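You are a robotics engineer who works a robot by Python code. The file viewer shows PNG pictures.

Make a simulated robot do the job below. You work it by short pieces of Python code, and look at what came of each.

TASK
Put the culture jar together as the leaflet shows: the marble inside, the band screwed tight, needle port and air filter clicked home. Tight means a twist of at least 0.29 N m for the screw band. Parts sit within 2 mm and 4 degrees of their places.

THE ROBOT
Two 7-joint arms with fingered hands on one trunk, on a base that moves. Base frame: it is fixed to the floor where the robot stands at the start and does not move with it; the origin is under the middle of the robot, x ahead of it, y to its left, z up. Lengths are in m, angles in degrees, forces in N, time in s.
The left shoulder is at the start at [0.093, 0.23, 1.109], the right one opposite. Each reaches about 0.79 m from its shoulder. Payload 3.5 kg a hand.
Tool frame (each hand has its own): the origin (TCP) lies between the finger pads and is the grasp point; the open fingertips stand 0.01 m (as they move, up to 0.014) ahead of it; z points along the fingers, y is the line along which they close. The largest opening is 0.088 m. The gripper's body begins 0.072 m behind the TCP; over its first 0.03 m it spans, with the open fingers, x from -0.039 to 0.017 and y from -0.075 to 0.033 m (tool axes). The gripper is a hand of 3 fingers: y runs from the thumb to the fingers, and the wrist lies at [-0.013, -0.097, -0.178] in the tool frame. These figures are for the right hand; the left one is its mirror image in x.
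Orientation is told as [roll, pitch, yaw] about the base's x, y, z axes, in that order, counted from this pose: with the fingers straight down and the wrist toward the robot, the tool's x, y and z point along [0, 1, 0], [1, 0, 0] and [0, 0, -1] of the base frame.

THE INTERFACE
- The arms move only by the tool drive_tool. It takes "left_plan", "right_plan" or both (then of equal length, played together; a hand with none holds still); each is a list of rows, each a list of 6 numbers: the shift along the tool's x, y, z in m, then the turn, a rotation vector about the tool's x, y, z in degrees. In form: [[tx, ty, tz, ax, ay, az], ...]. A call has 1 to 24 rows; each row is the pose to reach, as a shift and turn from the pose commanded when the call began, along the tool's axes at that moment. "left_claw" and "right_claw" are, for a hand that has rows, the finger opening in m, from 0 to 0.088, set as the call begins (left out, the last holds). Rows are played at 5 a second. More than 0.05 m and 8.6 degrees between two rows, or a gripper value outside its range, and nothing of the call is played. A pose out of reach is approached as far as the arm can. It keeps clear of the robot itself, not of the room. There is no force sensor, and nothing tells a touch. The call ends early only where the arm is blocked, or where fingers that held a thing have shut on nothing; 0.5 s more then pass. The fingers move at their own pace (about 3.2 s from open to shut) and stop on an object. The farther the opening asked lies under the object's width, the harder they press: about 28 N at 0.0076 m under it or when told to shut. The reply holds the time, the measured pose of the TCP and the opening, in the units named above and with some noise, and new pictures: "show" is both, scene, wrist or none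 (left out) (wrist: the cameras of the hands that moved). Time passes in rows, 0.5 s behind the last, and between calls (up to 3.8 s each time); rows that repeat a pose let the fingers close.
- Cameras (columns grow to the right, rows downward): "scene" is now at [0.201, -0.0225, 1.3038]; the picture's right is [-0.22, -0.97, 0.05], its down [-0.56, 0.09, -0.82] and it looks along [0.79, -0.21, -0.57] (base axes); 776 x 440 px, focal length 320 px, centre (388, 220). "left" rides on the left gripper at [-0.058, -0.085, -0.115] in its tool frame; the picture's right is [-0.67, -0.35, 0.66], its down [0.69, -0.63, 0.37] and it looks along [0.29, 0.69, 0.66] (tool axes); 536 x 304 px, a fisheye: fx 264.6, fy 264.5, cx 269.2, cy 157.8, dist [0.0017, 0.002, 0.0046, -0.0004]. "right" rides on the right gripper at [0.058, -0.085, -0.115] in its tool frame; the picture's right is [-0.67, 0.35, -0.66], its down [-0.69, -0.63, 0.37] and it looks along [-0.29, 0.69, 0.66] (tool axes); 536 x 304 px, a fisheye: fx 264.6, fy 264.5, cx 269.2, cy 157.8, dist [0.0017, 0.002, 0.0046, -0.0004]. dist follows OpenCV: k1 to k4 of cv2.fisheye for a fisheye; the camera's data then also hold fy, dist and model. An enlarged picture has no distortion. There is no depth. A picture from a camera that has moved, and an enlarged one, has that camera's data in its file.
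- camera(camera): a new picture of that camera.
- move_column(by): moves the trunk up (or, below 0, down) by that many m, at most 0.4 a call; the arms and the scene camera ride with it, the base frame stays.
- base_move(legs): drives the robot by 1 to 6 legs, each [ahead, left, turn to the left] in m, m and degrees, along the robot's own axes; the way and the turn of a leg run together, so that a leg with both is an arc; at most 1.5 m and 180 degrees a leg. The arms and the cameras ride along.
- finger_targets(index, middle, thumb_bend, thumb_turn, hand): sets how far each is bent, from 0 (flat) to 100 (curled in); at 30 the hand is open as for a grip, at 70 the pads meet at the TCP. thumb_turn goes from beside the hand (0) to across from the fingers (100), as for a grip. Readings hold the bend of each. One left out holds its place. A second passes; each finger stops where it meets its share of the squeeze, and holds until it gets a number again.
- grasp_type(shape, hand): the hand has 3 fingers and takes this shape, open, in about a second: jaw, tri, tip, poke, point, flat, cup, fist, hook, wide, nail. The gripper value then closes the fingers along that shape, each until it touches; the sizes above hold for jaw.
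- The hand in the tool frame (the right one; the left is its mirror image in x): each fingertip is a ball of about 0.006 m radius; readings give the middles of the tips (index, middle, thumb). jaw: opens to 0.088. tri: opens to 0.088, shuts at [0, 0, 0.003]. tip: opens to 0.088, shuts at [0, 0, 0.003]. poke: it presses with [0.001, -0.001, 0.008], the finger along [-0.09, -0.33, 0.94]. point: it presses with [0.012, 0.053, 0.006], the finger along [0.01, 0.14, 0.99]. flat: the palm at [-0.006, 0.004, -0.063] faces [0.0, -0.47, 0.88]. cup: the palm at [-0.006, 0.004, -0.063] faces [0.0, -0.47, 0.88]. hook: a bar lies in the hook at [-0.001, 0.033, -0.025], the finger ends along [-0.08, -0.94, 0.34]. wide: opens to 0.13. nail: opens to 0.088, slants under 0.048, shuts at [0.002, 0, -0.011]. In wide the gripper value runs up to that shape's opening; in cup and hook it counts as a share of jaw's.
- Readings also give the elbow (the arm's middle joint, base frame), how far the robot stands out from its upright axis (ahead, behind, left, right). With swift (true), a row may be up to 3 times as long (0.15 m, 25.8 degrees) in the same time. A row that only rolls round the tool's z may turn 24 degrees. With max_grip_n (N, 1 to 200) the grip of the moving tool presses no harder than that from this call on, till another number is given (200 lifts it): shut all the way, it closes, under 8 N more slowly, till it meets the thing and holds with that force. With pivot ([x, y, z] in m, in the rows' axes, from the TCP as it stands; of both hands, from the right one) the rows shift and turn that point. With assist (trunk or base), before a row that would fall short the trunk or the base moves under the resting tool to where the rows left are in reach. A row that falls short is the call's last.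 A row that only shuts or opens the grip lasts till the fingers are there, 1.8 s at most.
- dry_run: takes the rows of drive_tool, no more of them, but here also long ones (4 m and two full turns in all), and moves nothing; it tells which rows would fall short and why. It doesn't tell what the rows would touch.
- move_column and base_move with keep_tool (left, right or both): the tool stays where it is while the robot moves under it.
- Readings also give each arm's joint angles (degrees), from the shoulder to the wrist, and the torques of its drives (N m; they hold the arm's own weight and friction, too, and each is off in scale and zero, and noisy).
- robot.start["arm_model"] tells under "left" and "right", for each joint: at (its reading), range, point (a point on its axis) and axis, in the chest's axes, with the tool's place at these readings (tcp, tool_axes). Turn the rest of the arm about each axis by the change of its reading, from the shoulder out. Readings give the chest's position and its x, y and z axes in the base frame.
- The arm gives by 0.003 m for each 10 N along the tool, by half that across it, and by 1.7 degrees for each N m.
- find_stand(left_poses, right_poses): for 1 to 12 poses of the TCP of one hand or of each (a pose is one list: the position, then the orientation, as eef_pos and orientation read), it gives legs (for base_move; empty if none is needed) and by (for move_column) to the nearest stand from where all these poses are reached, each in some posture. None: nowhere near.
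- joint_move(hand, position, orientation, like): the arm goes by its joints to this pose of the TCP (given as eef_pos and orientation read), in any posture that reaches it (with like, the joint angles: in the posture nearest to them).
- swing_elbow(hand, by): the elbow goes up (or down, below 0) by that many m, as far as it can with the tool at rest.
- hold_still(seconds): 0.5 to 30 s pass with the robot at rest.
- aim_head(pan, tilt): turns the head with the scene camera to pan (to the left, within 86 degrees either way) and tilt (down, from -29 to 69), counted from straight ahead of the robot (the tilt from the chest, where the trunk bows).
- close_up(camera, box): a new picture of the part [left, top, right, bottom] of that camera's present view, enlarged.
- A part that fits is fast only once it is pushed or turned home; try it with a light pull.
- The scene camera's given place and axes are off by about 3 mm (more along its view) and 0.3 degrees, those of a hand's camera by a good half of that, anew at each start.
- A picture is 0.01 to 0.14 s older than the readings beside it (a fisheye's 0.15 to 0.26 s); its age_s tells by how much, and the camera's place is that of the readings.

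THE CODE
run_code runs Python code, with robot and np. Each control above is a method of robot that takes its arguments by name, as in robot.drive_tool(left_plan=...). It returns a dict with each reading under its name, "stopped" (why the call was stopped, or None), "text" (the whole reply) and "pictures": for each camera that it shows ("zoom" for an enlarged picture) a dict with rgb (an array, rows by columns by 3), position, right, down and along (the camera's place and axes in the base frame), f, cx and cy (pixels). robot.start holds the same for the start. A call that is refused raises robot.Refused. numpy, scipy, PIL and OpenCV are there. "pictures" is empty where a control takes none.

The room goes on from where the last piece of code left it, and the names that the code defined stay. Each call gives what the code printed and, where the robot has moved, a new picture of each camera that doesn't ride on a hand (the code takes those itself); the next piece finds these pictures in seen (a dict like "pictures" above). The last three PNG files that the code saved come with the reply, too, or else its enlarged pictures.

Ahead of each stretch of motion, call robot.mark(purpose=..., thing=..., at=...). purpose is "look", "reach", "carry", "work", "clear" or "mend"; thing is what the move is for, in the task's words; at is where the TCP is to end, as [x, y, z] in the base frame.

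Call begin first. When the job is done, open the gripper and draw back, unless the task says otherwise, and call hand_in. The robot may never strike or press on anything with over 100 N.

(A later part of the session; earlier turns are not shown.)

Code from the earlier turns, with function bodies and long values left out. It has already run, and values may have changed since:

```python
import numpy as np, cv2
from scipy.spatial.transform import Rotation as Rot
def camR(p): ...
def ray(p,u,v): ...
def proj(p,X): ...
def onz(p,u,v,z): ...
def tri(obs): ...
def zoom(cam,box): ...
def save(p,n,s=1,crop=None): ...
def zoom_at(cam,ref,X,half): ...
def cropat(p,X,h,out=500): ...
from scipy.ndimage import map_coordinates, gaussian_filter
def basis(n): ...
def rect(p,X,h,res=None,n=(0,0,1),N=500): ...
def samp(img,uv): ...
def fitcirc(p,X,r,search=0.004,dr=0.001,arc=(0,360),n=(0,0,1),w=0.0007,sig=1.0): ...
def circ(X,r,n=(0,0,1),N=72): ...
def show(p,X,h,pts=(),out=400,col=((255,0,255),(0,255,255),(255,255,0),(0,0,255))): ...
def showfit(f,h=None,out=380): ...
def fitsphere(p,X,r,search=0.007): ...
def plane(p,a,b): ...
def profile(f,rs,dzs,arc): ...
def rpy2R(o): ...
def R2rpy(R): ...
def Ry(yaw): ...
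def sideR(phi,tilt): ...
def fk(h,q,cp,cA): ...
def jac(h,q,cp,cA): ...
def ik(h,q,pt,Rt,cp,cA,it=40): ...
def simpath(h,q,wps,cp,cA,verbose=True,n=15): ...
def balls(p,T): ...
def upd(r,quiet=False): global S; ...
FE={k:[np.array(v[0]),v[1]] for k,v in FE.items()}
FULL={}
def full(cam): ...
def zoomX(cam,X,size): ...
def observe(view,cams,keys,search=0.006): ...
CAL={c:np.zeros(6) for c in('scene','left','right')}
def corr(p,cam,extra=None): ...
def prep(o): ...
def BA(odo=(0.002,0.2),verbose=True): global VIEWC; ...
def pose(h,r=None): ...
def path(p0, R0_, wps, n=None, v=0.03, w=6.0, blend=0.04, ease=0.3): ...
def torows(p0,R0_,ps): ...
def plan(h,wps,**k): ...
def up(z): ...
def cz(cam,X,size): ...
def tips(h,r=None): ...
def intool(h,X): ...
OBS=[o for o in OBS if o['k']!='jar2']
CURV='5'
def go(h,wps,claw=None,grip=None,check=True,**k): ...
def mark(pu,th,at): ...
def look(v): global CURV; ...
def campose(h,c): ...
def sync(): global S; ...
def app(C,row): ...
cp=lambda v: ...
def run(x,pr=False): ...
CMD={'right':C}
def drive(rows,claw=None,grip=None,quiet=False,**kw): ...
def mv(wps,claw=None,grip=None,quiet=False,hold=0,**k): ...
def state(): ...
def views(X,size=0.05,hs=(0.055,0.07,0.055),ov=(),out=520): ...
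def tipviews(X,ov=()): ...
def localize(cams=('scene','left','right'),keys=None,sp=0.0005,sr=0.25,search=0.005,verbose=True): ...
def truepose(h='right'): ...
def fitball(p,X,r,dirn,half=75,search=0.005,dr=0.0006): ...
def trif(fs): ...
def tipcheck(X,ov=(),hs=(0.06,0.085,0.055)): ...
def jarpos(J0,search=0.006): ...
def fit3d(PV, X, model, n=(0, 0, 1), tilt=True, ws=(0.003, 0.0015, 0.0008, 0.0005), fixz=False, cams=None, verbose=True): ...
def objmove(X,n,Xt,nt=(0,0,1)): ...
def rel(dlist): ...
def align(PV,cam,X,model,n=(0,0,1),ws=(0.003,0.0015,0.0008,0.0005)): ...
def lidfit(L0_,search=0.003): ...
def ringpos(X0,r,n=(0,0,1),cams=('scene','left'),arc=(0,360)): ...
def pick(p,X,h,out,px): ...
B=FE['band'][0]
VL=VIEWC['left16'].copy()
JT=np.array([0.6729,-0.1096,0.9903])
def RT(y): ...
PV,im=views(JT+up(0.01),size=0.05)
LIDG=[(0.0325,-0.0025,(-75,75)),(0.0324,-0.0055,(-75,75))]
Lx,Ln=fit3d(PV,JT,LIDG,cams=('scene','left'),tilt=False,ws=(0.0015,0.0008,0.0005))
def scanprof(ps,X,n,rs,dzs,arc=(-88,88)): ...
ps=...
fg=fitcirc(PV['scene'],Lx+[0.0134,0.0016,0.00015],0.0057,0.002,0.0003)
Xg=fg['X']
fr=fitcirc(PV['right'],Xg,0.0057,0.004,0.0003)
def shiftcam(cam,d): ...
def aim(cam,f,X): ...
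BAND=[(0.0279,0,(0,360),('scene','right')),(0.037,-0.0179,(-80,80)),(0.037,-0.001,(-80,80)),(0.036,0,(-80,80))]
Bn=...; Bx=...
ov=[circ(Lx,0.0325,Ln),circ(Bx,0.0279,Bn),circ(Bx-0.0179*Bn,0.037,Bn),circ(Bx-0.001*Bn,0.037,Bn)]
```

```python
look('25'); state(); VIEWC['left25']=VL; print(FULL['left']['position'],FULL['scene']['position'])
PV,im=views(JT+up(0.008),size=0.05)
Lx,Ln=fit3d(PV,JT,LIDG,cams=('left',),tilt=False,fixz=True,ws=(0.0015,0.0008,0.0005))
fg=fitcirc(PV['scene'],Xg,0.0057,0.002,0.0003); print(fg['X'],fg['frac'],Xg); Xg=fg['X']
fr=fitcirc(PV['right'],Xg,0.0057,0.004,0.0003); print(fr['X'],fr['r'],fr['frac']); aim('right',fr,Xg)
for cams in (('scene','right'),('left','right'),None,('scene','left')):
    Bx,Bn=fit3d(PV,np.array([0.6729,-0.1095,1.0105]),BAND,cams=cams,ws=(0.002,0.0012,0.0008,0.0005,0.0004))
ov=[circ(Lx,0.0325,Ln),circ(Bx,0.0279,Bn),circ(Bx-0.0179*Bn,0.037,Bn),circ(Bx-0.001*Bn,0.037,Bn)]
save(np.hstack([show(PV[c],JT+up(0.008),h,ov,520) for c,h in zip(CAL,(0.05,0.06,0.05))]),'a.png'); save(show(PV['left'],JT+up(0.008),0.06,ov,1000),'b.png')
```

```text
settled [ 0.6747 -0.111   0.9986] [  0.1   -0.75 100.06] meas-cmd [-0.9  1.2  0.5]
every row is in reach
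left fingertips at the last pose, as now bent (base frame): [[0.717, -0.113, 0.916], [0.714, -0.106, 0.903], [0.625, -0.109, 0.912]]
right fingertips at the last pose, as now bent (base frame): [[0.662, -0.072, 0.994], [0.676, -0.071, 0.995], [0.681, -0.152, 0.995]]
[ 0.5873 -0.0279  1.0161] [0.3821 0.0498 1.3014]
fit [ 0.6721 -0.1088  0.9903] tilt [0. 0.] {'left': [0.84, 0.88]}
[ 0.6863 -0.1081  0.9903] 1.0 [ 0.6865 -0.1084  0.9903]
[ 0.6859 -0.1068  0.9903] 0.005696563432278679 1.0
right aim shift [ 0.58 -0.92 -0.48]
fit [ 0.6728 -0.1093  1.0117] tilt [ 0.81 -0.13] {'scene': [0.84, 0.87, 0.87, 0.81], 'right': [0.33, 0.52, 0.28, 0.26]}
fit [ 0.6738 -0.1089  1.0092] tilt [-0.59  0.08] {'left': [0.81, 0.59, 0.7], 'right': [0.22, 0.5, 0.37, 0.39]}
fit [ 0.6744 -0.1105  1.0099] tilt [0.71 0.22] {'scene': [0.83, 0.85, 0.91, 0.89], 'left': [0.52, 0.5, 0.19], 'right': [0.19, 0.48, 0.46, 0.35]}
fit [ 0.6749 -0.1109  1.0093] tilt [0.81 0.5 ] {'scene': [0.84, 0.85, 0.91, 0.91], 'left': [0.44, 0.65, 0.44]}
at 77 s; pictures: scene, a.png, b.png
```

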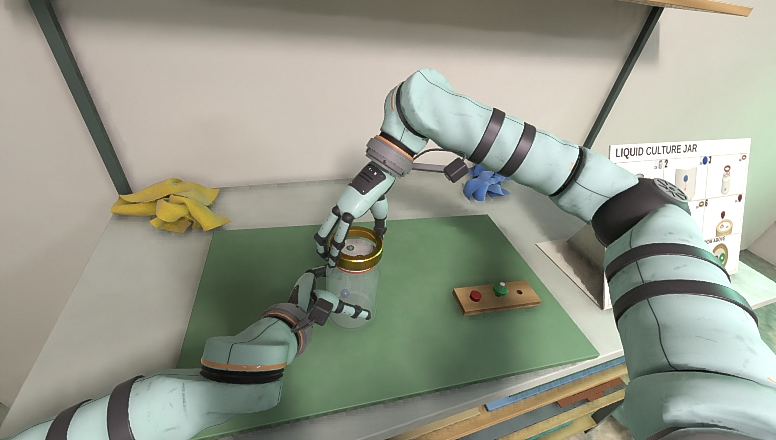

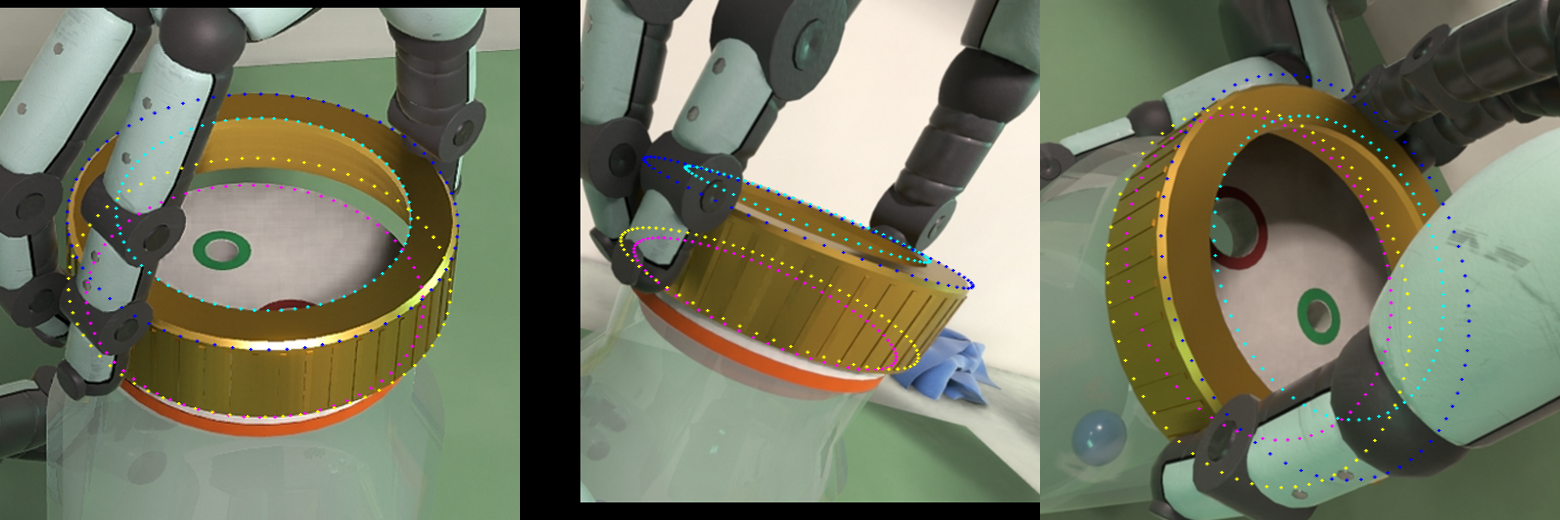

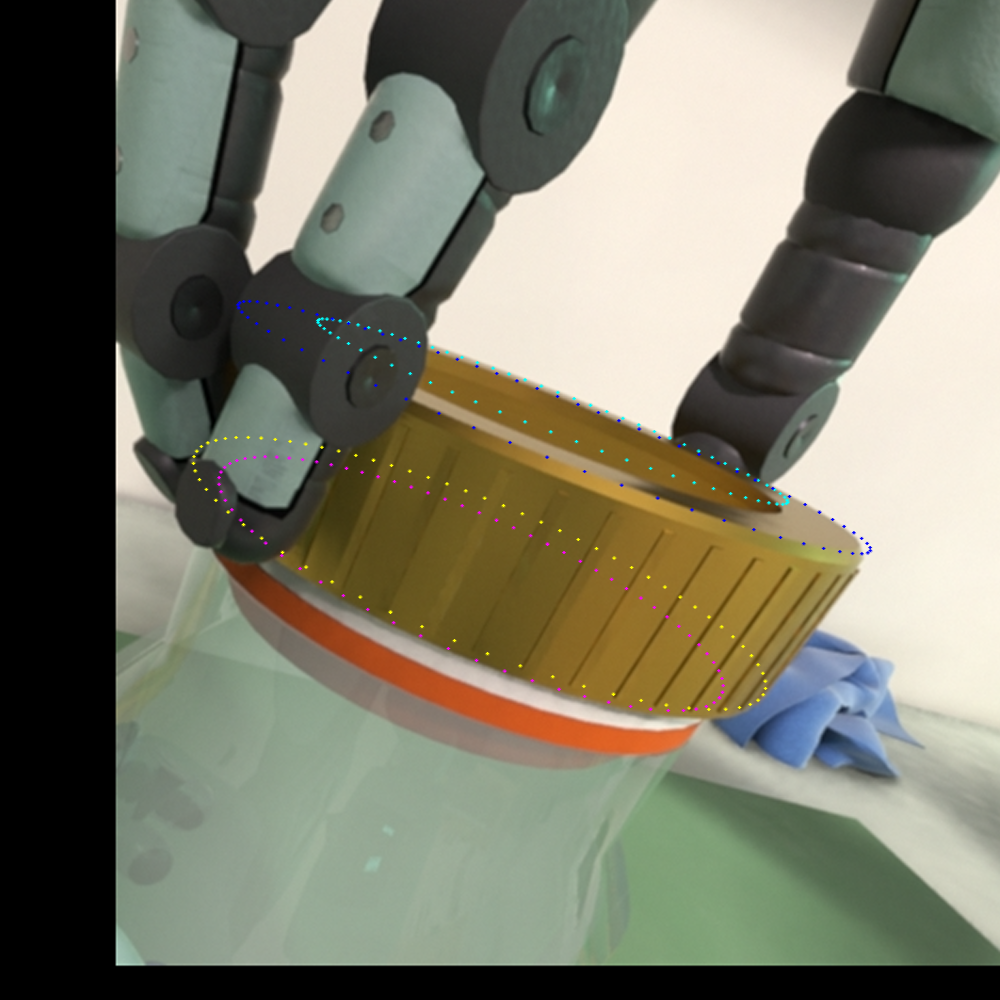

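```python
BL=[(0.0279,0,(-40,220)),(0.037,-0.0179,(-25,85)),(0.037,-0.001,(-20,85)),(0.036,0,(-20,200))]
B1,n1=fit3d(PV,np.array([0.6738,-0.1089,1.0092]),BL,cams=('left',),ws=(0.0008,0.0005,0.0004))
BR=[(0.0279,0,(-190,60)),(0.037,-0.0179,(-80,0)),(0.037,-0.001,(-80,0)),(0.036,0,(-185,0))]
B2,n2=fit3d(PV,np.array([0.6755,-0.1085,1.0075]),BR,cams=('right',),ws=(0.002,0.0012,0.0008,0.0005,0.0004))
B3,n3=fit3d(PV,np.array([0.6745,-0.1105,1.0095]),BAND,cams=('scene',),ws=(0.0008,0.0005,0.0004))
L2=fit3d(PV,JT,[(0.0325,0,(150,215))],cams=('right',),tilt=False,fixz=True,ws=(0.0015,0.0008,0.0005))
f=fitcirc(PV['right'],JT+[-0.0122,-0.0012,0],0.0085,0.002,0,arc=(-70,110)); print(f['X'],f['frac'],np.linalg.norm(f['X']-Xg))
def bov(X,n): return [circ(X,0.0279,n),circ(X-0.0179*n,0.037,n),circ(X,0.036,n)]
save(np.hstack([show(PV['left'],JT+up(0.008),0.055,bov(B1,n1),760),show(PV['right'],JT+up(0.012),0.045,bov(B2,n2),760)]),'a.png')
tp=truepose(); print(tp[0],tp[1].T@(B2-tp[0]))
print(FULL['left']['age_s'],FULL['right']['age_s'],FULL['scene']['age_s'])
localize(('scene',),keys=['port','ftop'])
for k in('port','ftop'):
    p=cz('left',FE[k][0],0.02); f=fitcirc(p,FE[k][0],FE[k][1],0.009,0.0003); o,d=ray(p,*f['uv']); v=FE[k][0]-o; print(k,((v-d*(v@d))*1e3).round(2),f['frac'])
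```

```text
fit [ 0.6745 -0.11    1.0087] tilt [-0.05  0.47] {'left': [0.95, 1.0, 0.94, 0.96]}
fit [ 0.6759 -0.111   1.0074] tilt [0.47 0.06] {'right': [0.92, 1.0, 0.96, 0.87]}
fit [ 0.6752 -0.111   1.009 ] tilt [0.65 0.46] {'scene': [0.82, 0.83, 0.91, 0.91]}
fit [ 0.6754 -0.1105  0.9903] tilt [0. 0.] {'right': [0.91]}
[ 0.6605 -0.1109  0.9903] 1.0 0.025955665854454038
[ 0.6753 -0.112   0.9982] [-0.0008  0.0009 -0.0092]
0.249 0.192 0.128
scene ['port', 'ftop'] d [ 0.02  0.02 -0.  ] [ 0.   -0.    0.02] cost 0.1
port [ 0.16 -0.02  0.04] 0.6416666666666667
ftop [ 0.25 -0.04  0.11] 0.8666666666666667
at 77 s; pictures: a.png
```

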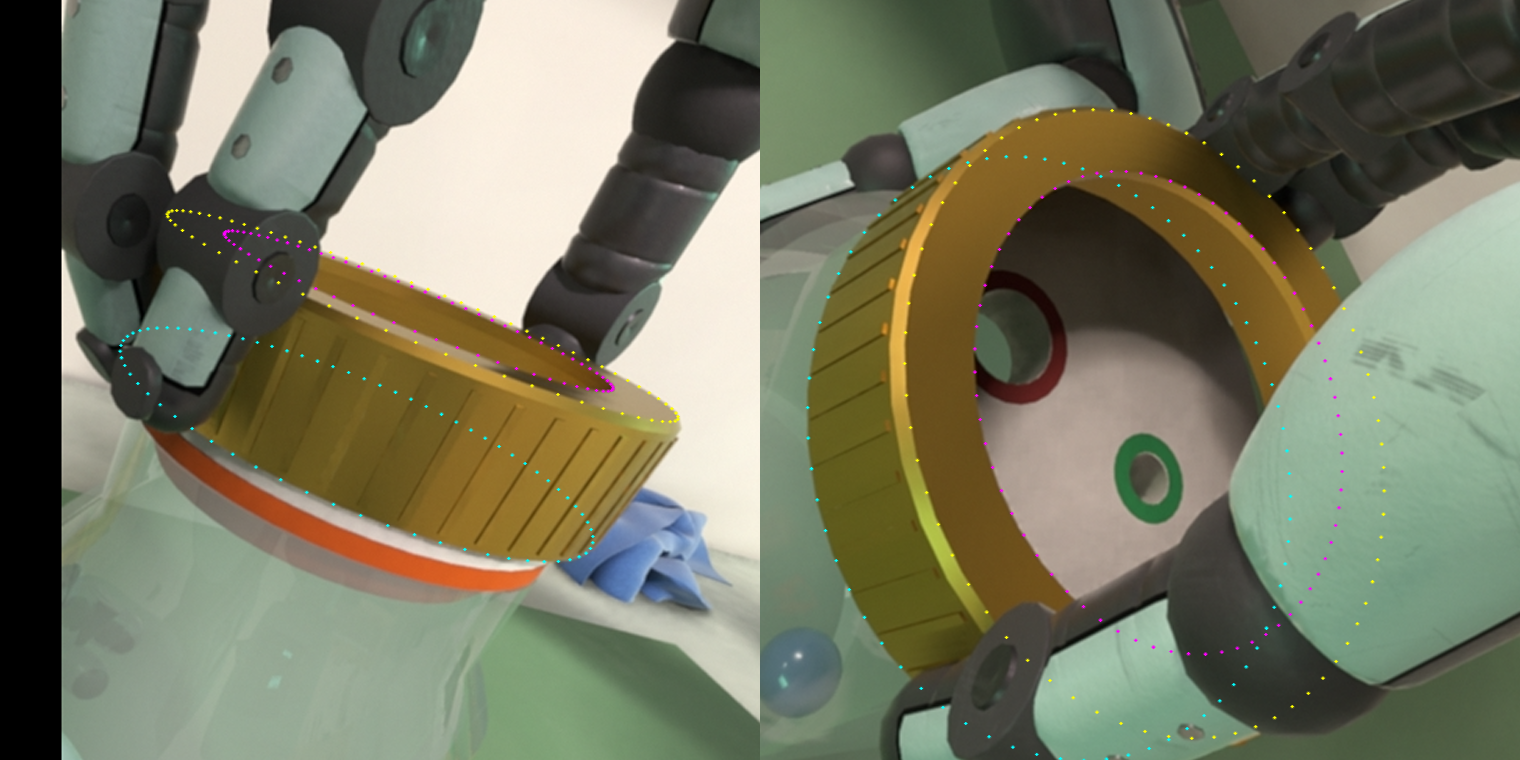

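```python
T=objmove(np.array([0.6749,-0.1105,1.0087]),basis([0.006,0.006,1])[2],np.array([0.6728,-0.1094,1.0087])); C=CMD['right']
r=drive(torows(*C,[T,(T[0]-up(0.0003),T[1]),(T[0]-up(0.002),T[1]),(T[0]-up(0.0045),T[1]),(T[0]-up(0.005),T[1])]))
```

```text
t 78.6 stopped: None
left [0.6735, -0.1064, 0.9126] [-63.3, 0.0, -0.1] w 0.0821 q [73.6, 19.3, -66.1, 103.3, 26.5, -60.3, 147.4] elb [0.557, 0.3435, 0.9495] 
   tips [[-0.0044, 0.0438, 0.004], [0.0089, 0.0425, 0.004], [0.0001, -0.0482, 0.0019]] tau [13.06, 0.97, 6.13, 2.51, -0.23, 0.19, 0.04]
right [0.6722, -0.1105, 0.9922] [-0.3, -0.9, 100.1] w 0.0735 q [79.3, 76.5, -48.5, 100.6, 155.4, -96.2, -27.1] elb [0.4715, -0.3771, 1.1096] 
   tips [[0.0052, 0.0412, 0.0049], [-0.0099, 0.0386, 0.0038], [-0.0002, -0.0416, 0.0025]] tau [12.38, 7.31, 5.74, -0.6, 0.11, 0.21, 0.01]
{"right joints allow a turn about the tool's z of": [150.0, -10.0]}
  cmd [ 0.6736 -0.1111  0.9931] [ -0.4   -0.88 100.01] meas-cmd [-1.4  0.6 -0.9] [0.  0.1 0.1]
at 79 s; pictures: scene
```

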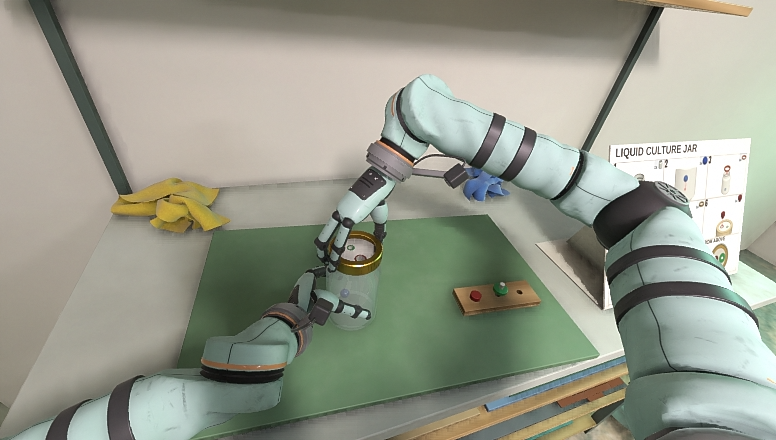

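```python
def bandlook(v,guess,leftmodel=None,ws=(0.002,0.0012,0.0008,0.0005,0.0004)):
    global PV
    look(v); state(); VIEWC['left'+v]=VL; print('Lcam',FULL['left']['position'])
    PV,im=views(JT+up(0.003),size=0.05); out={}
    for c,m in(('left',leftmodel or BL),('scene',BAND),('right',BR)):
        try: out[c]=fit3d(PV,guess,m,cams=(c,),ws=ws)
        except Exception as e: out[c]=(guess,np.array([0,0,1.])); print(c,e)
    save(np.hstack([show(PV[c],JT+up(0.003),h,bov(*out[c]),520) for c,h in zip(CAL,(0.052,0.058,0.05))]),'a.png')
    tp=truepose(); print('band in tool',tp[1].T@(out['right'][0]-tp[0]),np.degrees(tp[1].T@out['right'][1])[:2]); return out
o=bandlook('26',np.array([0.6728,-0.1094,1.0037]))
```

```text
settled [ 0.671  -0.1097  0.9939] [ -0.35  -0.82 100.09] meas-cmd [-2.6  1.4  0.8]
every row is in reach
left fingertips at the last pose, as now bent (base frame): [[0.717, -0.113, 0.916], [0.714, -0.106, 0.903], [0.625, -0.109, 0.912]]
right fingertips at the last pose, as now bent (base frame): [[0.66, -0.071, 0.989], [0.675, -0.07, 0.99], [0.679, -0.151, 0.99]]
Lcam [ 0.5874 -0.028   1.0162]
fit [ 0.6731 -0.1089  1.0031] tilt [1.41 0.72] {'left': [0.94, 1.0, 0.94, 0.96]}
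fit [ 0.6727 -0.1096  1.0032] tilt [0.71 0.9 ] {'scene': [0.85, 0.87, 0.91, 0.89]}
fit [ 0.6718 -0.1089  1.0031] tilt [2.05 0.59] {'right': [0.87, 0.93, 0.96, 0.87]}
band in tool [-0.001   0.0008 -0.0092] [-2.4729  1.0436]
at 79 s; pictures: scene, a.png
```

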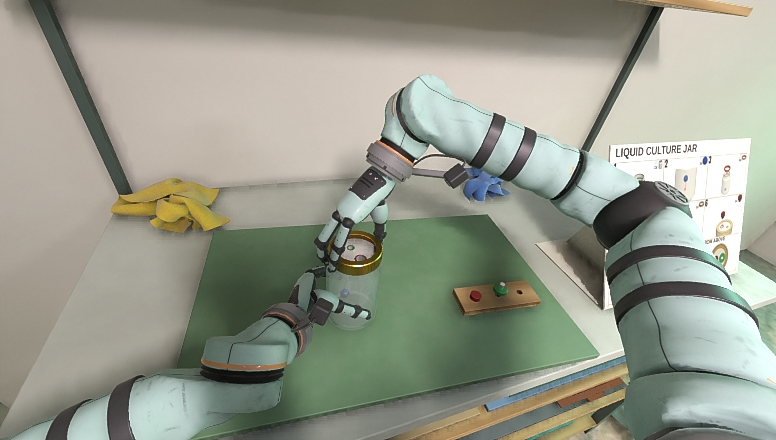

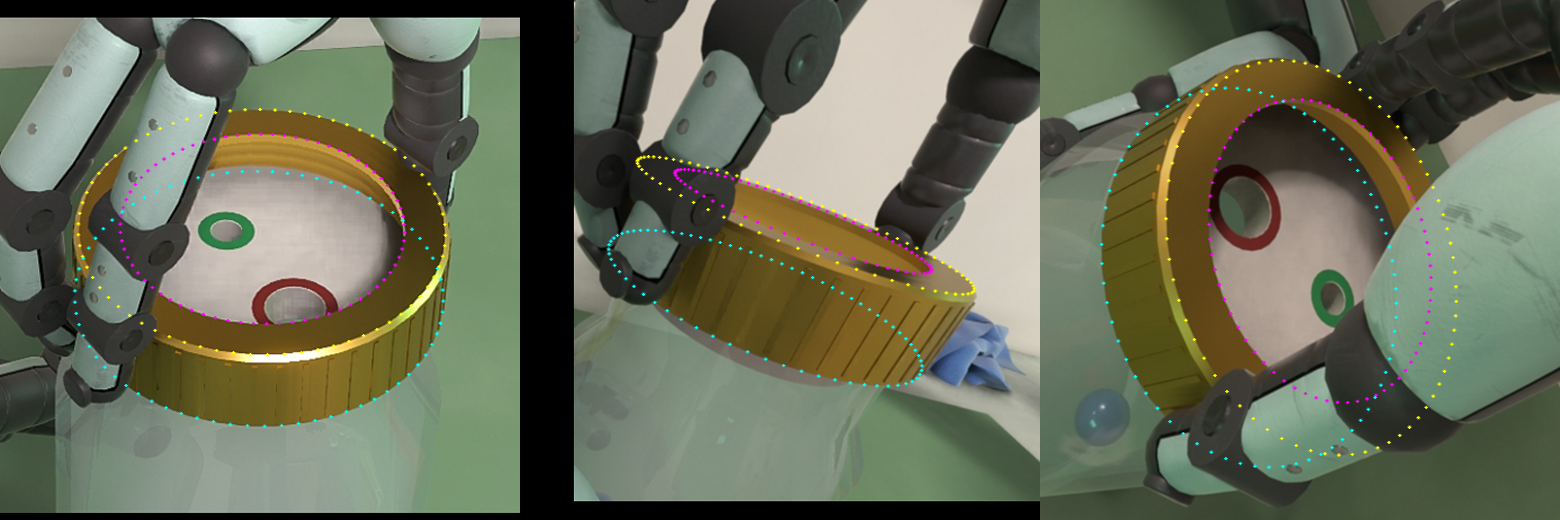

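```python
T=objmove(np.array([0.6728,-0.1092,1.0031]),basis([0.018,0.011,1])[2],np.array([0.6728,-0.1094,0.9958])); C=CMD['right']
r=drive(torows(*C,[(T[0]+up(0.005),T[1]),(T[0]+up(0.0025),T[1]),(T[0]+up(0.0005),T[1]),T]))
```

```text
t 79.6 stopped: None
left [0.6733, -0.1066, 0.9126] [-63.3, -0.1, 0.0] w 0.0821 q [73.6, 19.2, -66.1, 103.0, 26.5, -60.2, 147.4] elb [0.5592, 0.3392, 0.9498] 
   tips [[-0.0044, 0.0438, 0.004], [0.0089, 0.0425, 0.004], [0.0001, -0.0482, 0.0019]] tau [13.18, 0.14, 5.91, 2.39, -0.22, 0.38, 0.01]
right [0.672, -0.1094, 0.9891] [-1.3, -1.6, 100.2] w 0.0733 q [77.7, 76.6, -47.6, 101.1, 154.3, -94.4, -28.8] elb [0.4738, -0.3761, 1.1056] 
   tips [[0.0043, 0.0422, 0.0043], [-0.0099, 0.0386, 0.0038], [-0.0002, -0.0416, 0.0025]] tau [9.72, 6.77, 3.51, -1.47, -1.29, -0.46, -0.06]
{"right joints allow a turn about the tool's z of": [150.0, -20.0]}
  cmd [ 0.6738 -0.1112  0.9858] [ -1.52  -1.32 100.03] meas-cmd [-1.8  1.8  3.3] [0.24 0.27 0.18]
at 80 s; pictures: scene
```

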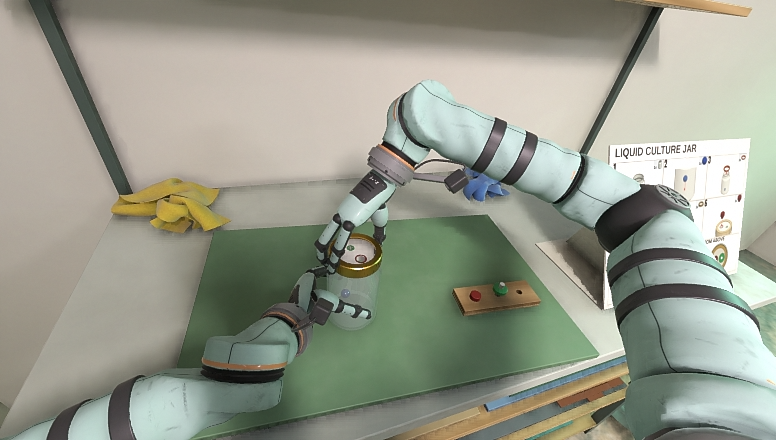

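```python
o=bandlook('27',np.array([0.6728,-0.1094,0.9965]))
```

```text
settled [ 0.6707 -0.1094  0.9891] [ -1.35  -1.63 100.09] meas-cmd [-3.1  1.8  3.3]
every row is in reach
left fingertips at the last pose, as now bent (base frame): [[0.717, -0.113, 0.916], [0.714, -0.106, 0.903], [0.625, -0.109, 0.912]]
right fingertips at the last pose, as now bent (base frame): [[0.66, -0.07, 0.982], [0.675, -0.07, 0.983], [0.679, -0.151, 0.982]]
Lcam [ 0.5871 -0.0282  1.0161]
fit [ 0.6715 -0.1087  0.9985] tilt [0.2  0.02] {'left': [0.98, 0.97, 0.97, 0.99]}
fit [ 0.6714 -0.1092  0.9991] tilt [ 0.25 -0.05] {'scene': [0.83, 0.85, 0.93, 0.91]}
fit [ 0.6705 -0.1074  0.996 ] tilt [0.18 1.12] {'right': [0.96, 0.93, 0.96, 0.47]}
band in tool [-0.0003  0.0023 -0.0069] [-1.7222  2.6982]
at 80 s; pictures: scene, a.png
```

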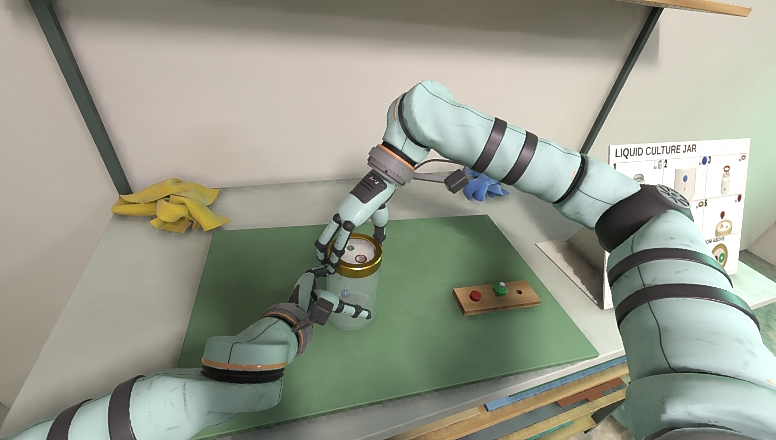

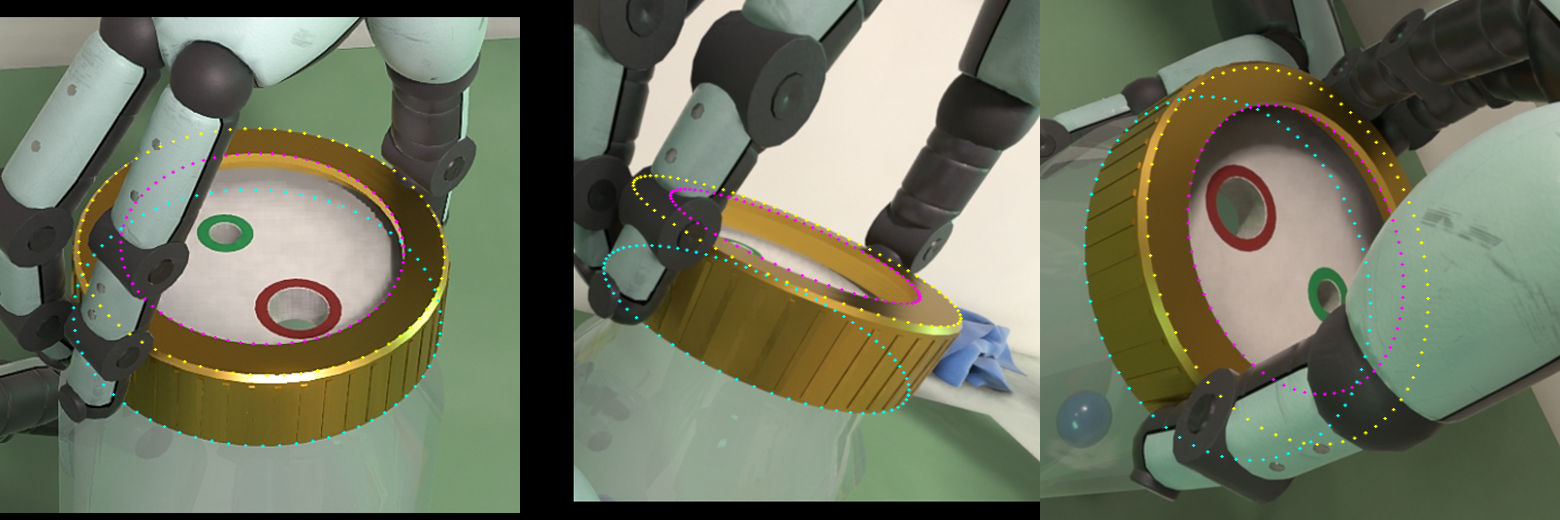

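```python
AX=np.array([0.674,-0.1102,0])
def turnrows(deg,dz=0,step=8.3,C=None,ease=True):
    C0=CMD['right']; C=C or C0; n=int(np.ceil(abs(deg)/step))+(1 if ease else 0); w=np.ones(n)
    if ease and n>2: w[0]=w[-1]=0.5
    s=np.cumsum(w)/w.sum(); ps=[]
    for f in s:
        Rz=Rot.from_euler('z',deg*f,degrees=True).as_matrix(); ps.append((AX+Rz@(C[0]-AX)+up(dz*f),Rz@C[1]))
    return torows(*C0,ps)
def holes(z=0.9903):
    p=PV['scene']; I=rect(p,np.array([JT[0],JT[1],z]),0.032,N=321).astype(int); out=[]
    for m,r_ in(((I[...,0]>1.9*I[...,1])&(I[...,2]>0.7*I[...,1])&(I[...,0]>60),0.0085),((I[...,1]>1.8*I[...,0])&(I[...,1]>1.25*I[...,2])&(I[...,1]>50),0.0057)):
        i,j=np.nonzero(m)
        if len(i)<100: out.append(None); continue
        X=np.array([JT[0]+0.032-i.mean()*0.0002,JT[1]+0.032-j.mean()*0.0002,z]); f=fitcirc(p,X,r_,0.005,0); out.append(f['X']); print('hole',f['X'],round(f['frac'],2))
    if all(o is not None for o in out): d=out[1]-out[0]; print('lid angle',np.degrees(np.arctan2(d[1],d[0])).round(1),'centre',out[0]+0.478*d)
    return out
holes()
mark('work','screw band',CMD['right'][0]); r=drive(turnrows(-135,-0.0005))
```

```text
hole [ 0.6603 -0.1119  0.9903] 0.97
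hole [ 0.686  -0.1082  0.9903] 1.0
lid angle 8.2 centre [ 0.6726 -0.1101  0.9903]
t 83.5 stopped: None
left [0.6732, -0.1062, 0.9126] [-63.3, 0.0, -0.1] w 0.0821 q [73.6, 19.3, -66.1, 103.2, 26.5, -60.1, 147.3] elb [0.5574, 0.3435, 0.9497] 
   tips [[-0.0044, 0.0438, 0.004], [0.0089, 0.0425, 0.004], [0.0014, -0.0481, 0.0019]] tau [13.07, 0.78, 6.06, 2.29, -0.46, 0.28, 0.08]
right [0.6717, -0.1091, 0.9881] [-1.4, -1.7, -34.7] w 0.0722 q [110.3, 72.4, -81.1, 129.3, 115.1, -124.0, 156.1] elb [0.5009, -0.3333, 1.1933] 
   tips [[0.0039, 0.0396, 0.0036], [-0.01, 0.0378, 0.0039], [-0.0007, -0.0404, 0.0025]] tau [11.06, 1.36, 4.3, -1.11, 0.18, 0.22, 0.06]
{"right joints allow a turn about the tool's z of": [50.0, -150.0]}
  cmd [ 0.6735 -0.1093  0.9853] [ -1.52  -1.32 -34.97] meas-cmd [-1.8  0.2  2.8] [-0.12 -0.38  0.28]
at 84 s; pictures: scene
```

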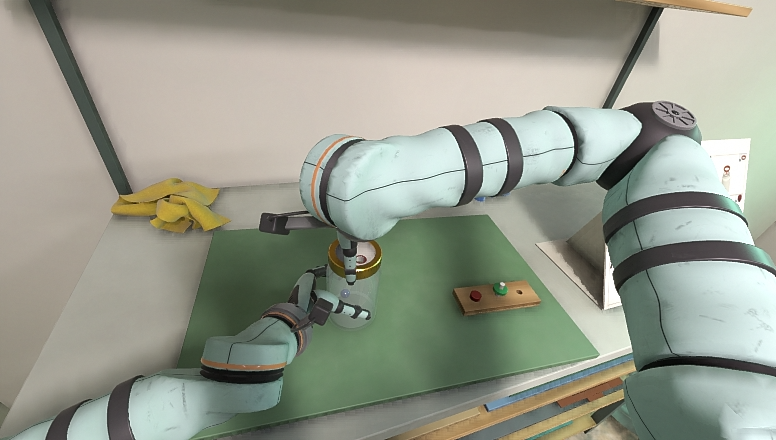

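```python
BLA=[(0.0279,0,(0,360)),(0.037,-0.0179,(-80,80)),(0.037,-0.001,(-80,80)),(0.036,0,(0,360))]
o=bandlook('28',np.array([0.672,-0.1092,0.9968]),BLA); holes()
```

```text
settled [ 0.6722 -0.1084  0.9878] [ -1.37  -1.77 -34.6 ] meas-cmd [-1.2  0.9  2.6]
every row is in reach
left fingertips at the last pose, as now bent (base frame): [[0.717, -0.113, 0.916], [0.714, -0.106, 0.903], [0.625, -0.108, 0.911]]
right fingertips at the last pose, as now bent (base frame): [[0.707, -0.128, 0.982], [0.697, -0.139, 0.983], [0.638, -0.086, 0.981]]
Lcam [ 0.5873 -0.0276  1.0161]
fit [ 0.6712 -0.108   0.9969] tilt [-0.02  0.26] {'left': [0.79, 0.93, 0.81, 0.88]}
fit [ 0.6714 -0.1085  0.997 ] tilt [0.15 0.05] {'scene': [0.81, 0.89, 0.98, 0.98]}
fit [ 0.6726 -0.109   0.9971] tilt [0.02 0.37] {'right': [0.93, 1.0, 1.0, 0.95]}
band in tool [-0.0005  0.001  -0.0092] [-1.0527  1.5692]
hole [ 0.6597 -0.1108  0.9903] 0.77
at 84 s; pictures: scene, a.png
```

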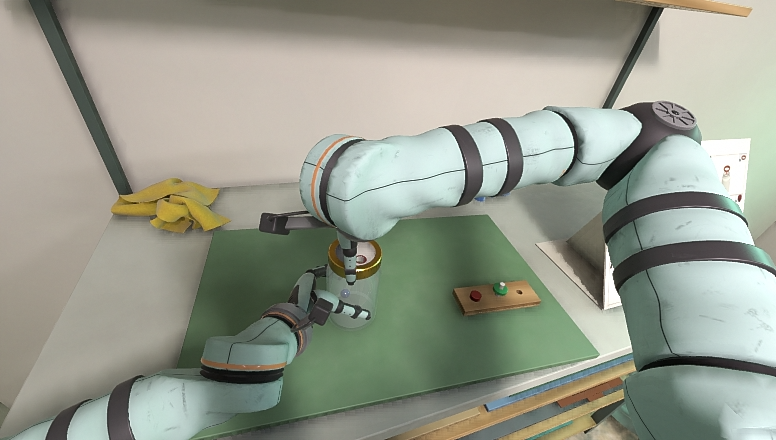

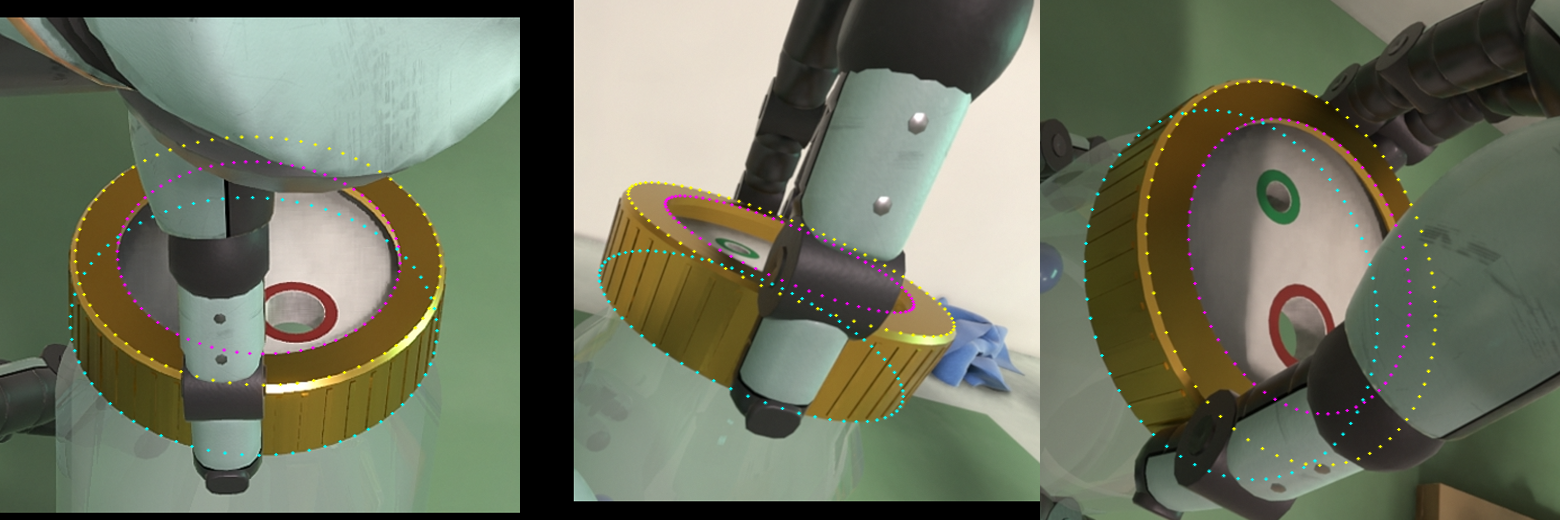

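```python
AX=np.array([0.6732,-0.1096,0])
def windback(z,yaw=100,step=13,**kw):
    C=CMD['right']; y0=R2rpy(C[1])[2]; P=AX+up(z); ps=path(C[0],C[1],[(P,Ry(y0))],n=3)
    n=int(np.ceil((yaw-y0)/step))+1; w=np.ones(n); w[0]=w[-1]=0.5; ps+=[(P,Ry(y0+(yaw-y0)*f)) for f in np.cumsum(w)/w.sum()]
    rows=torows(*C,ps)
    if kw.pop('left',False): kw.update(left_plan=[[0]*6]*len(rows),left_claw=0.0)
    return drive(rows,claw=0.088,**kw)
mark('work','screw band',AX+up(0.9912)); r=windback(0.9912,left=True,grip=18)
```

```text
t 87.1 stopped: None
left [0.6735, -0.1064, 0.9127] [-63.3, -0.1, -0.1] w 0.0822 q [73.6, 19.3, -66.1, 103.3, 26.5, -60.3, 147.4] elb [0.5574, 0.3435, 0.9497] 
   tips [[-0.0049, 0.0424, 0.0048], [0.0094, 0.041, 0.0043], [0.0004, -0.0471, 0.0019]] tau [12.6, 0.97, 5.6, 2.4, -0.21, 0.33, 0.03]
right [0.6714, -0.1095, 0.9911] [0.0, 0.1, 100.2] w 0.0856 q [78.6, 75.2, -47.0, 100.6, 154.4, -97.9, -25.0] elb [0.4792, -0.3716, 1.106] 
   tips [[0.006, 0.0495, 0.0025], [-0.0088, 0.0495, 0.0031], [0.0009, -0.05, 0.0019]] tau [13.38, 6.32, 5.73, -1.19, 0.27, 0.27, 0.04]
{"left joints allow a turn about the tool's z of": [330.0, -60.0], "right joints allow a turn about the tool's z of": [150.0, -10.0]}
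  cmd [ 0.6732 -0.1096  0.9912] [  0.   0. 100.] meas-cmd [-1.8  0.1 -0.1] [-0.1  -0.02  0.2 ]
at 87 s; pictures: scene
```

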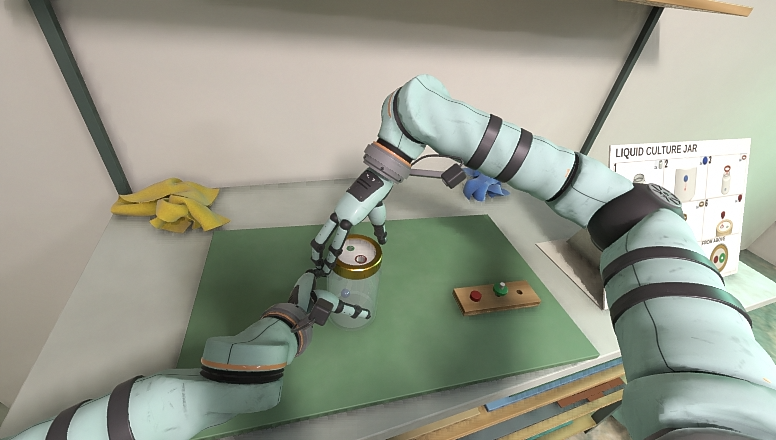

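```python
o=bandlook('29',np.array([0.672,-0.1092,0.9968]),BL,ws=(0.004,0.002,0.0012,0.0008,0.0005,0.0004)); holes()
```

```text
settled [ 0.6711 -0.1074  0.9921] [  0.07   0.15 100.14] meas-cmd [-2.1  2.2  0.9]
every row is in reach
left fingertips at the last pose, as now bent (base frame): [[0.715, -0.113, 0.916], [0.713, -0.106, 0.903], [0.626, -0.108, 0.911]]
right fingertips at the last pose, as now bent (base frame): [[0.658, -0.061, 0.989], [0.672, -0.059, 0.988], [0.68, -0.158, 0.99]]
Lcam [ 0.5873 -0.0297  1.0171]
fit [ 0.6712 -0.11    0.9979] tilt [-0.04  0.08] {'left': [1.0, 0.97, 0.94, 1.0]}
fit [ 0.671  -0.1089  0.9977] tilt [ 0.09 -0.07] {'scene': [0.85, 0.89, 0.89, 0.85]}
fit [ 0.6699 -0.1061  0.9943] tilt [0.02 1.39] {'right': [0.99, 0.96, 0.96, 0.45]}
band in tool [ 0.001   0.0015 -0.0022] [-0.2023  1.2129]
hole [ 0.6599 -0.1114  0.9903] 1.0
hole [ 0.6857 -0.108   0.9903] 1.0
lid angle 7.6 centre [ 0.6722 -0.1098  0.9903]
at 87 s; pictures: scene, a.png
```

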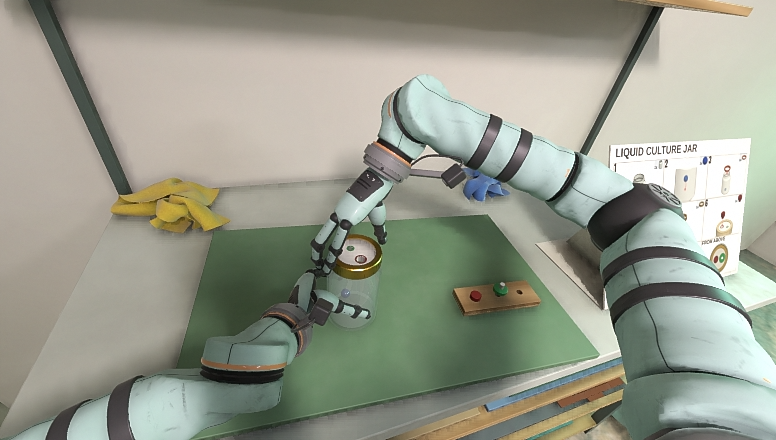

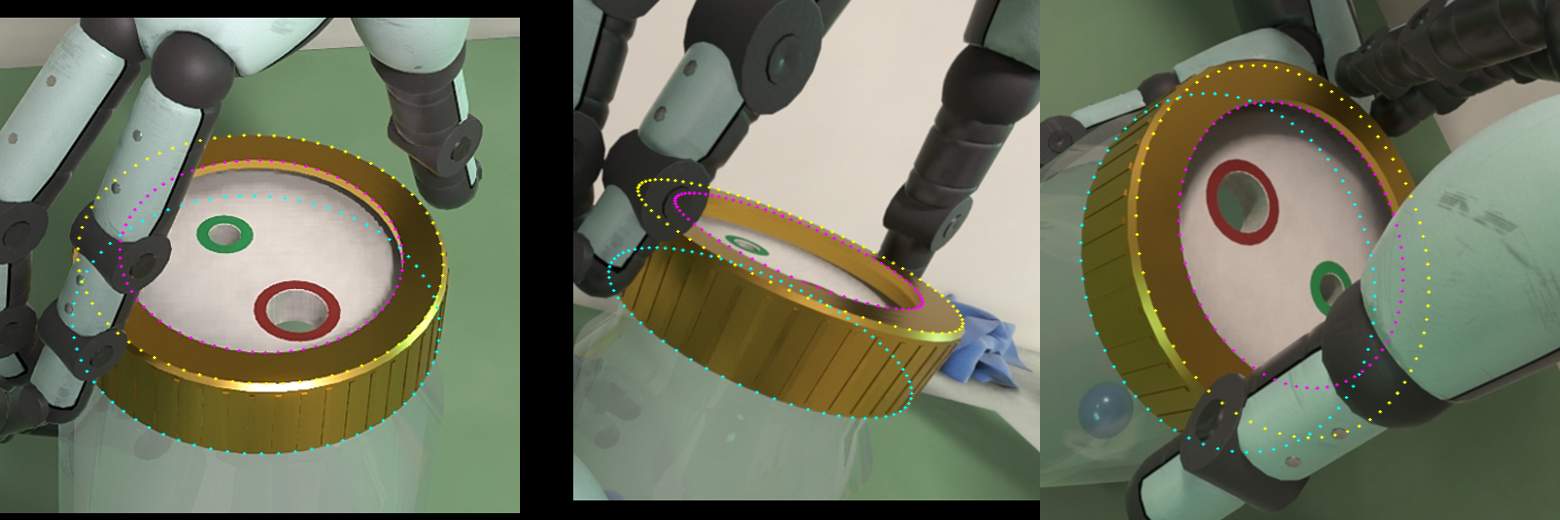

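```python
LTRUE=corr(robot.start['pictures']['left'],'left')  # placeholder
r=drive([[0]*6],claw=0.0,grip=12,quiet=True); print(S['right_width'],S['right_joint torques'])
r=drive(turnrows(-135,-0.002))
```

```text
cmd [ 0.6732 -0.1096  0.9912] [  0.   0. 100.] meas-cmd [-2.1  0.6  0. ] [-0.3  -0.05 -0.  ] 
0.0725 [11.76, 7.25, 5.43, -0.38, 0.27, 0.09, 0.01]
t 93.6 stopped: None
left [0.6731, -0.106, 0.9127] [-63.2, 0.0, -0.1] w 0.0813 q [73.8, 19.4, -66.0, 103.5, 26.7, -60.4, 147.3] elb [0.5596, 0.3445, 0.9517] 
   tips [[-0.0052, 0.0412, 0.0047], [0.0094, 0.041, 0.0043], [0.0004, -0.0474, 0.0021]] tau [13.41, 0.7, 6.32, 1.9, -0.38, 0.33, 0.17]
right [0.6704, -0.1102, 0.9906] [0.4, -0.2, -34.9] w 0.0734 q [109.8, 74.1, -79.5, 129.4, 115.2, -122.0, 154.6] elb [0.4936, -0.3414, 1.1935] 
   tips [[0.0041, 0.0385, 0.0042], [-0.009, 0.0375, 0.0031], [0.0002, -0.0426, 0.0033]] tau [11.09, 0.99, 4.5, -0.86, 0.17, 0.42, 0.05]
{"right joints allow a turn about the tool's z of": [50.0, -150.0]}
  cmd [ 0.6732 -0.1096  0.9892] [  0.   0. -35.] meas-cmd [-2.8 -0.6  1.4] [ 0.21 -0.39  0.1 ]
at 94 s; pictures: scene
```

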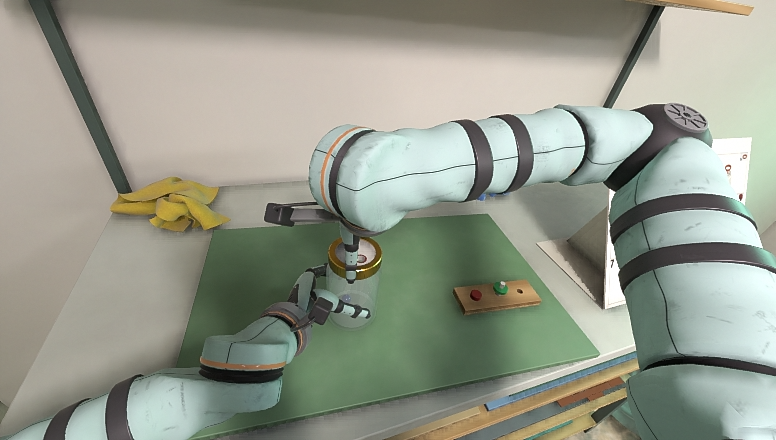

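```python
o=bandlook('30',np.array([0.6715,-0.1092,0.9955]),BLA); holes()
```

```text
settled [ 0.671  -0.1089  0.9903] [  0.42  -0.24 -34.86] meas-cmd [-2.2  0.7  1.1]
every row is in reach
left fingertips at the last pose, as now bent (base frame): [[0.714, -0.113, 0.916], [0.713, -0.106, 0.903], [0.626, -0.108, 0.911]]
right fingertips at the last pose, as now bent (base frame): [[0.705, -0.127, 0.985], [0.697, -0.138, 0.985], [0.636, -0.084, 0.986]]
Lcam [ 0.5882 -0.0279  1.0168]
fit [ 0.6714 -0.1084  0.9961] tilt [-0.01  0.51] {'left': [0.9, 0.93, 0.83, 0.92]}
fit [ 0.6704 -0.1081  0.9957] tilt [0.04 0.12] {'scene': [0.86, 1.0, 0.94, 0.87]}
fit [ 0.6713 -0.1084  0.9957] tilt [-0.08  0.23] {'right': [0.93, 1.0, 1.0, 0.94]}
band in tool [ 0.0006  0.     -0.0053] [0.5677 0.0356]
hole [ 0.6588 -0.1103  0.9903] 0.71
at 94 s; pictures: scene, a.png
```

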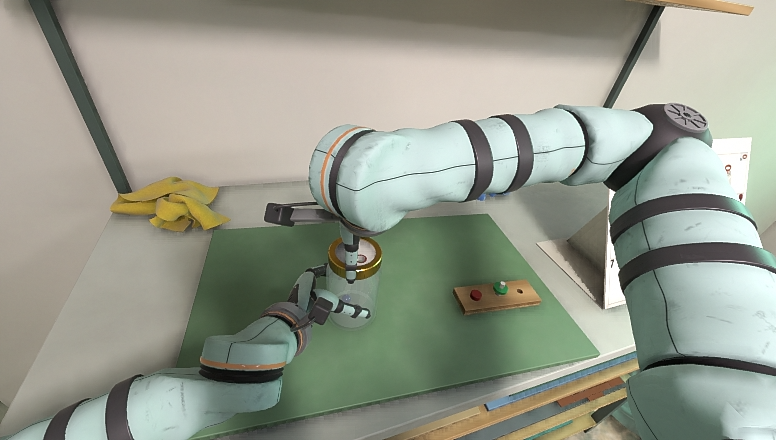

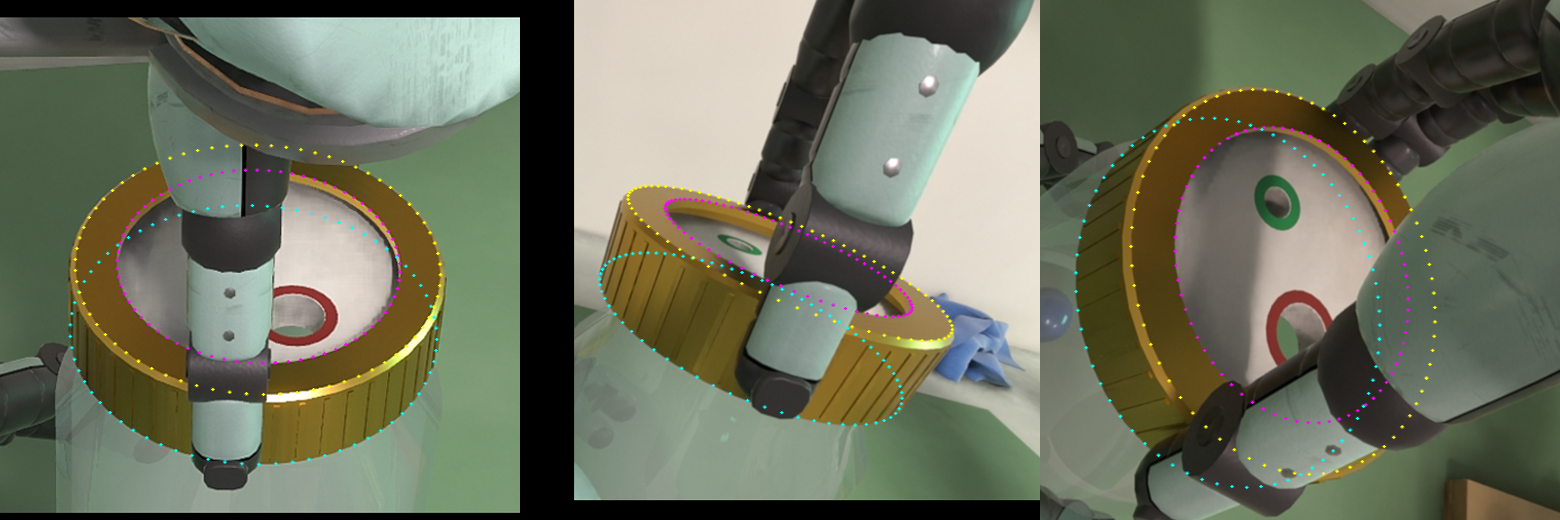

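```python
AX=np.array([0.6728,-0.1094,0])
r=windback(0.9888,quiet=True); TF100=[S['right_joint torques']]
r=drive([[0]*6],claw=0.0,grip=12,quiet=True); print(S['right_width'],S['right_joint torques'])
if r['stopped'] is None and 0.066<S['right_width']<0.078: r=drive(turnrows(-135,-0.0017))
```

```text
cmd [ 0.6728 -0.1094  0.9888] [  0.   0. 100.] meas-cmd [-1.2  1.  -0.6] [-0.12  0.08 -0.  ] 
  cmd [ 0.6728 -0.1094  0.9888] [  0.   0. 100.] meas-cmd [-2.7  1.2  0.7] [ 0.1   0.02 -0.1 ] 
0.0732 [12.16, 6.86, 5.16, -0.7, -0.04, -0.06, 0.02]
t 103.9 stopped: None
left [0.6733, -0.1061, 0.9127] [-63.2, 0.0, -0.2] w 0.0813 q [73.8, 19.3, -66.0, 103.4, 26.7, -60.4, 147.3] elb [0.5596, 0.3445, 0.9517] 
   tips [[-0.0047, 0.0411, 0.004], [0.0094, 0.041, 0.0043], [0.0004, -0.0474, 0.0021]] tau [12.97, 1.13, 6.07, 2.29, -0.35, 0.27, 0.08]
right [0.6721, -0.1094, 0.9876] [-0.1, -0.6, -34.8] w 0.0731 q [109.7, 73.5, -79.8, 129.4, 115.2, -122.7, 155.3] elb [0.4976, -0.3358, 1.1913] 
   tips [[0.0054, 0.042, 0.0059], [-0.0095, 0.0389, 0.0035], [-0.0006, -0.0409, 0.0036]] tau [10.58, 1.49, 5.13, -1.16, 0.23, 0.32, 0.02]
{"right joints allow a turn about the tool's z of": [50.0, -150.0]}
  cmd [ 0.6728 -0.1094  0.9871] [  0.   0. -35.] meas-cmd [-0.7  0.   0.5] [-0.43 -0.43  0.2 ]
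at 104 s; pictures: scene
```

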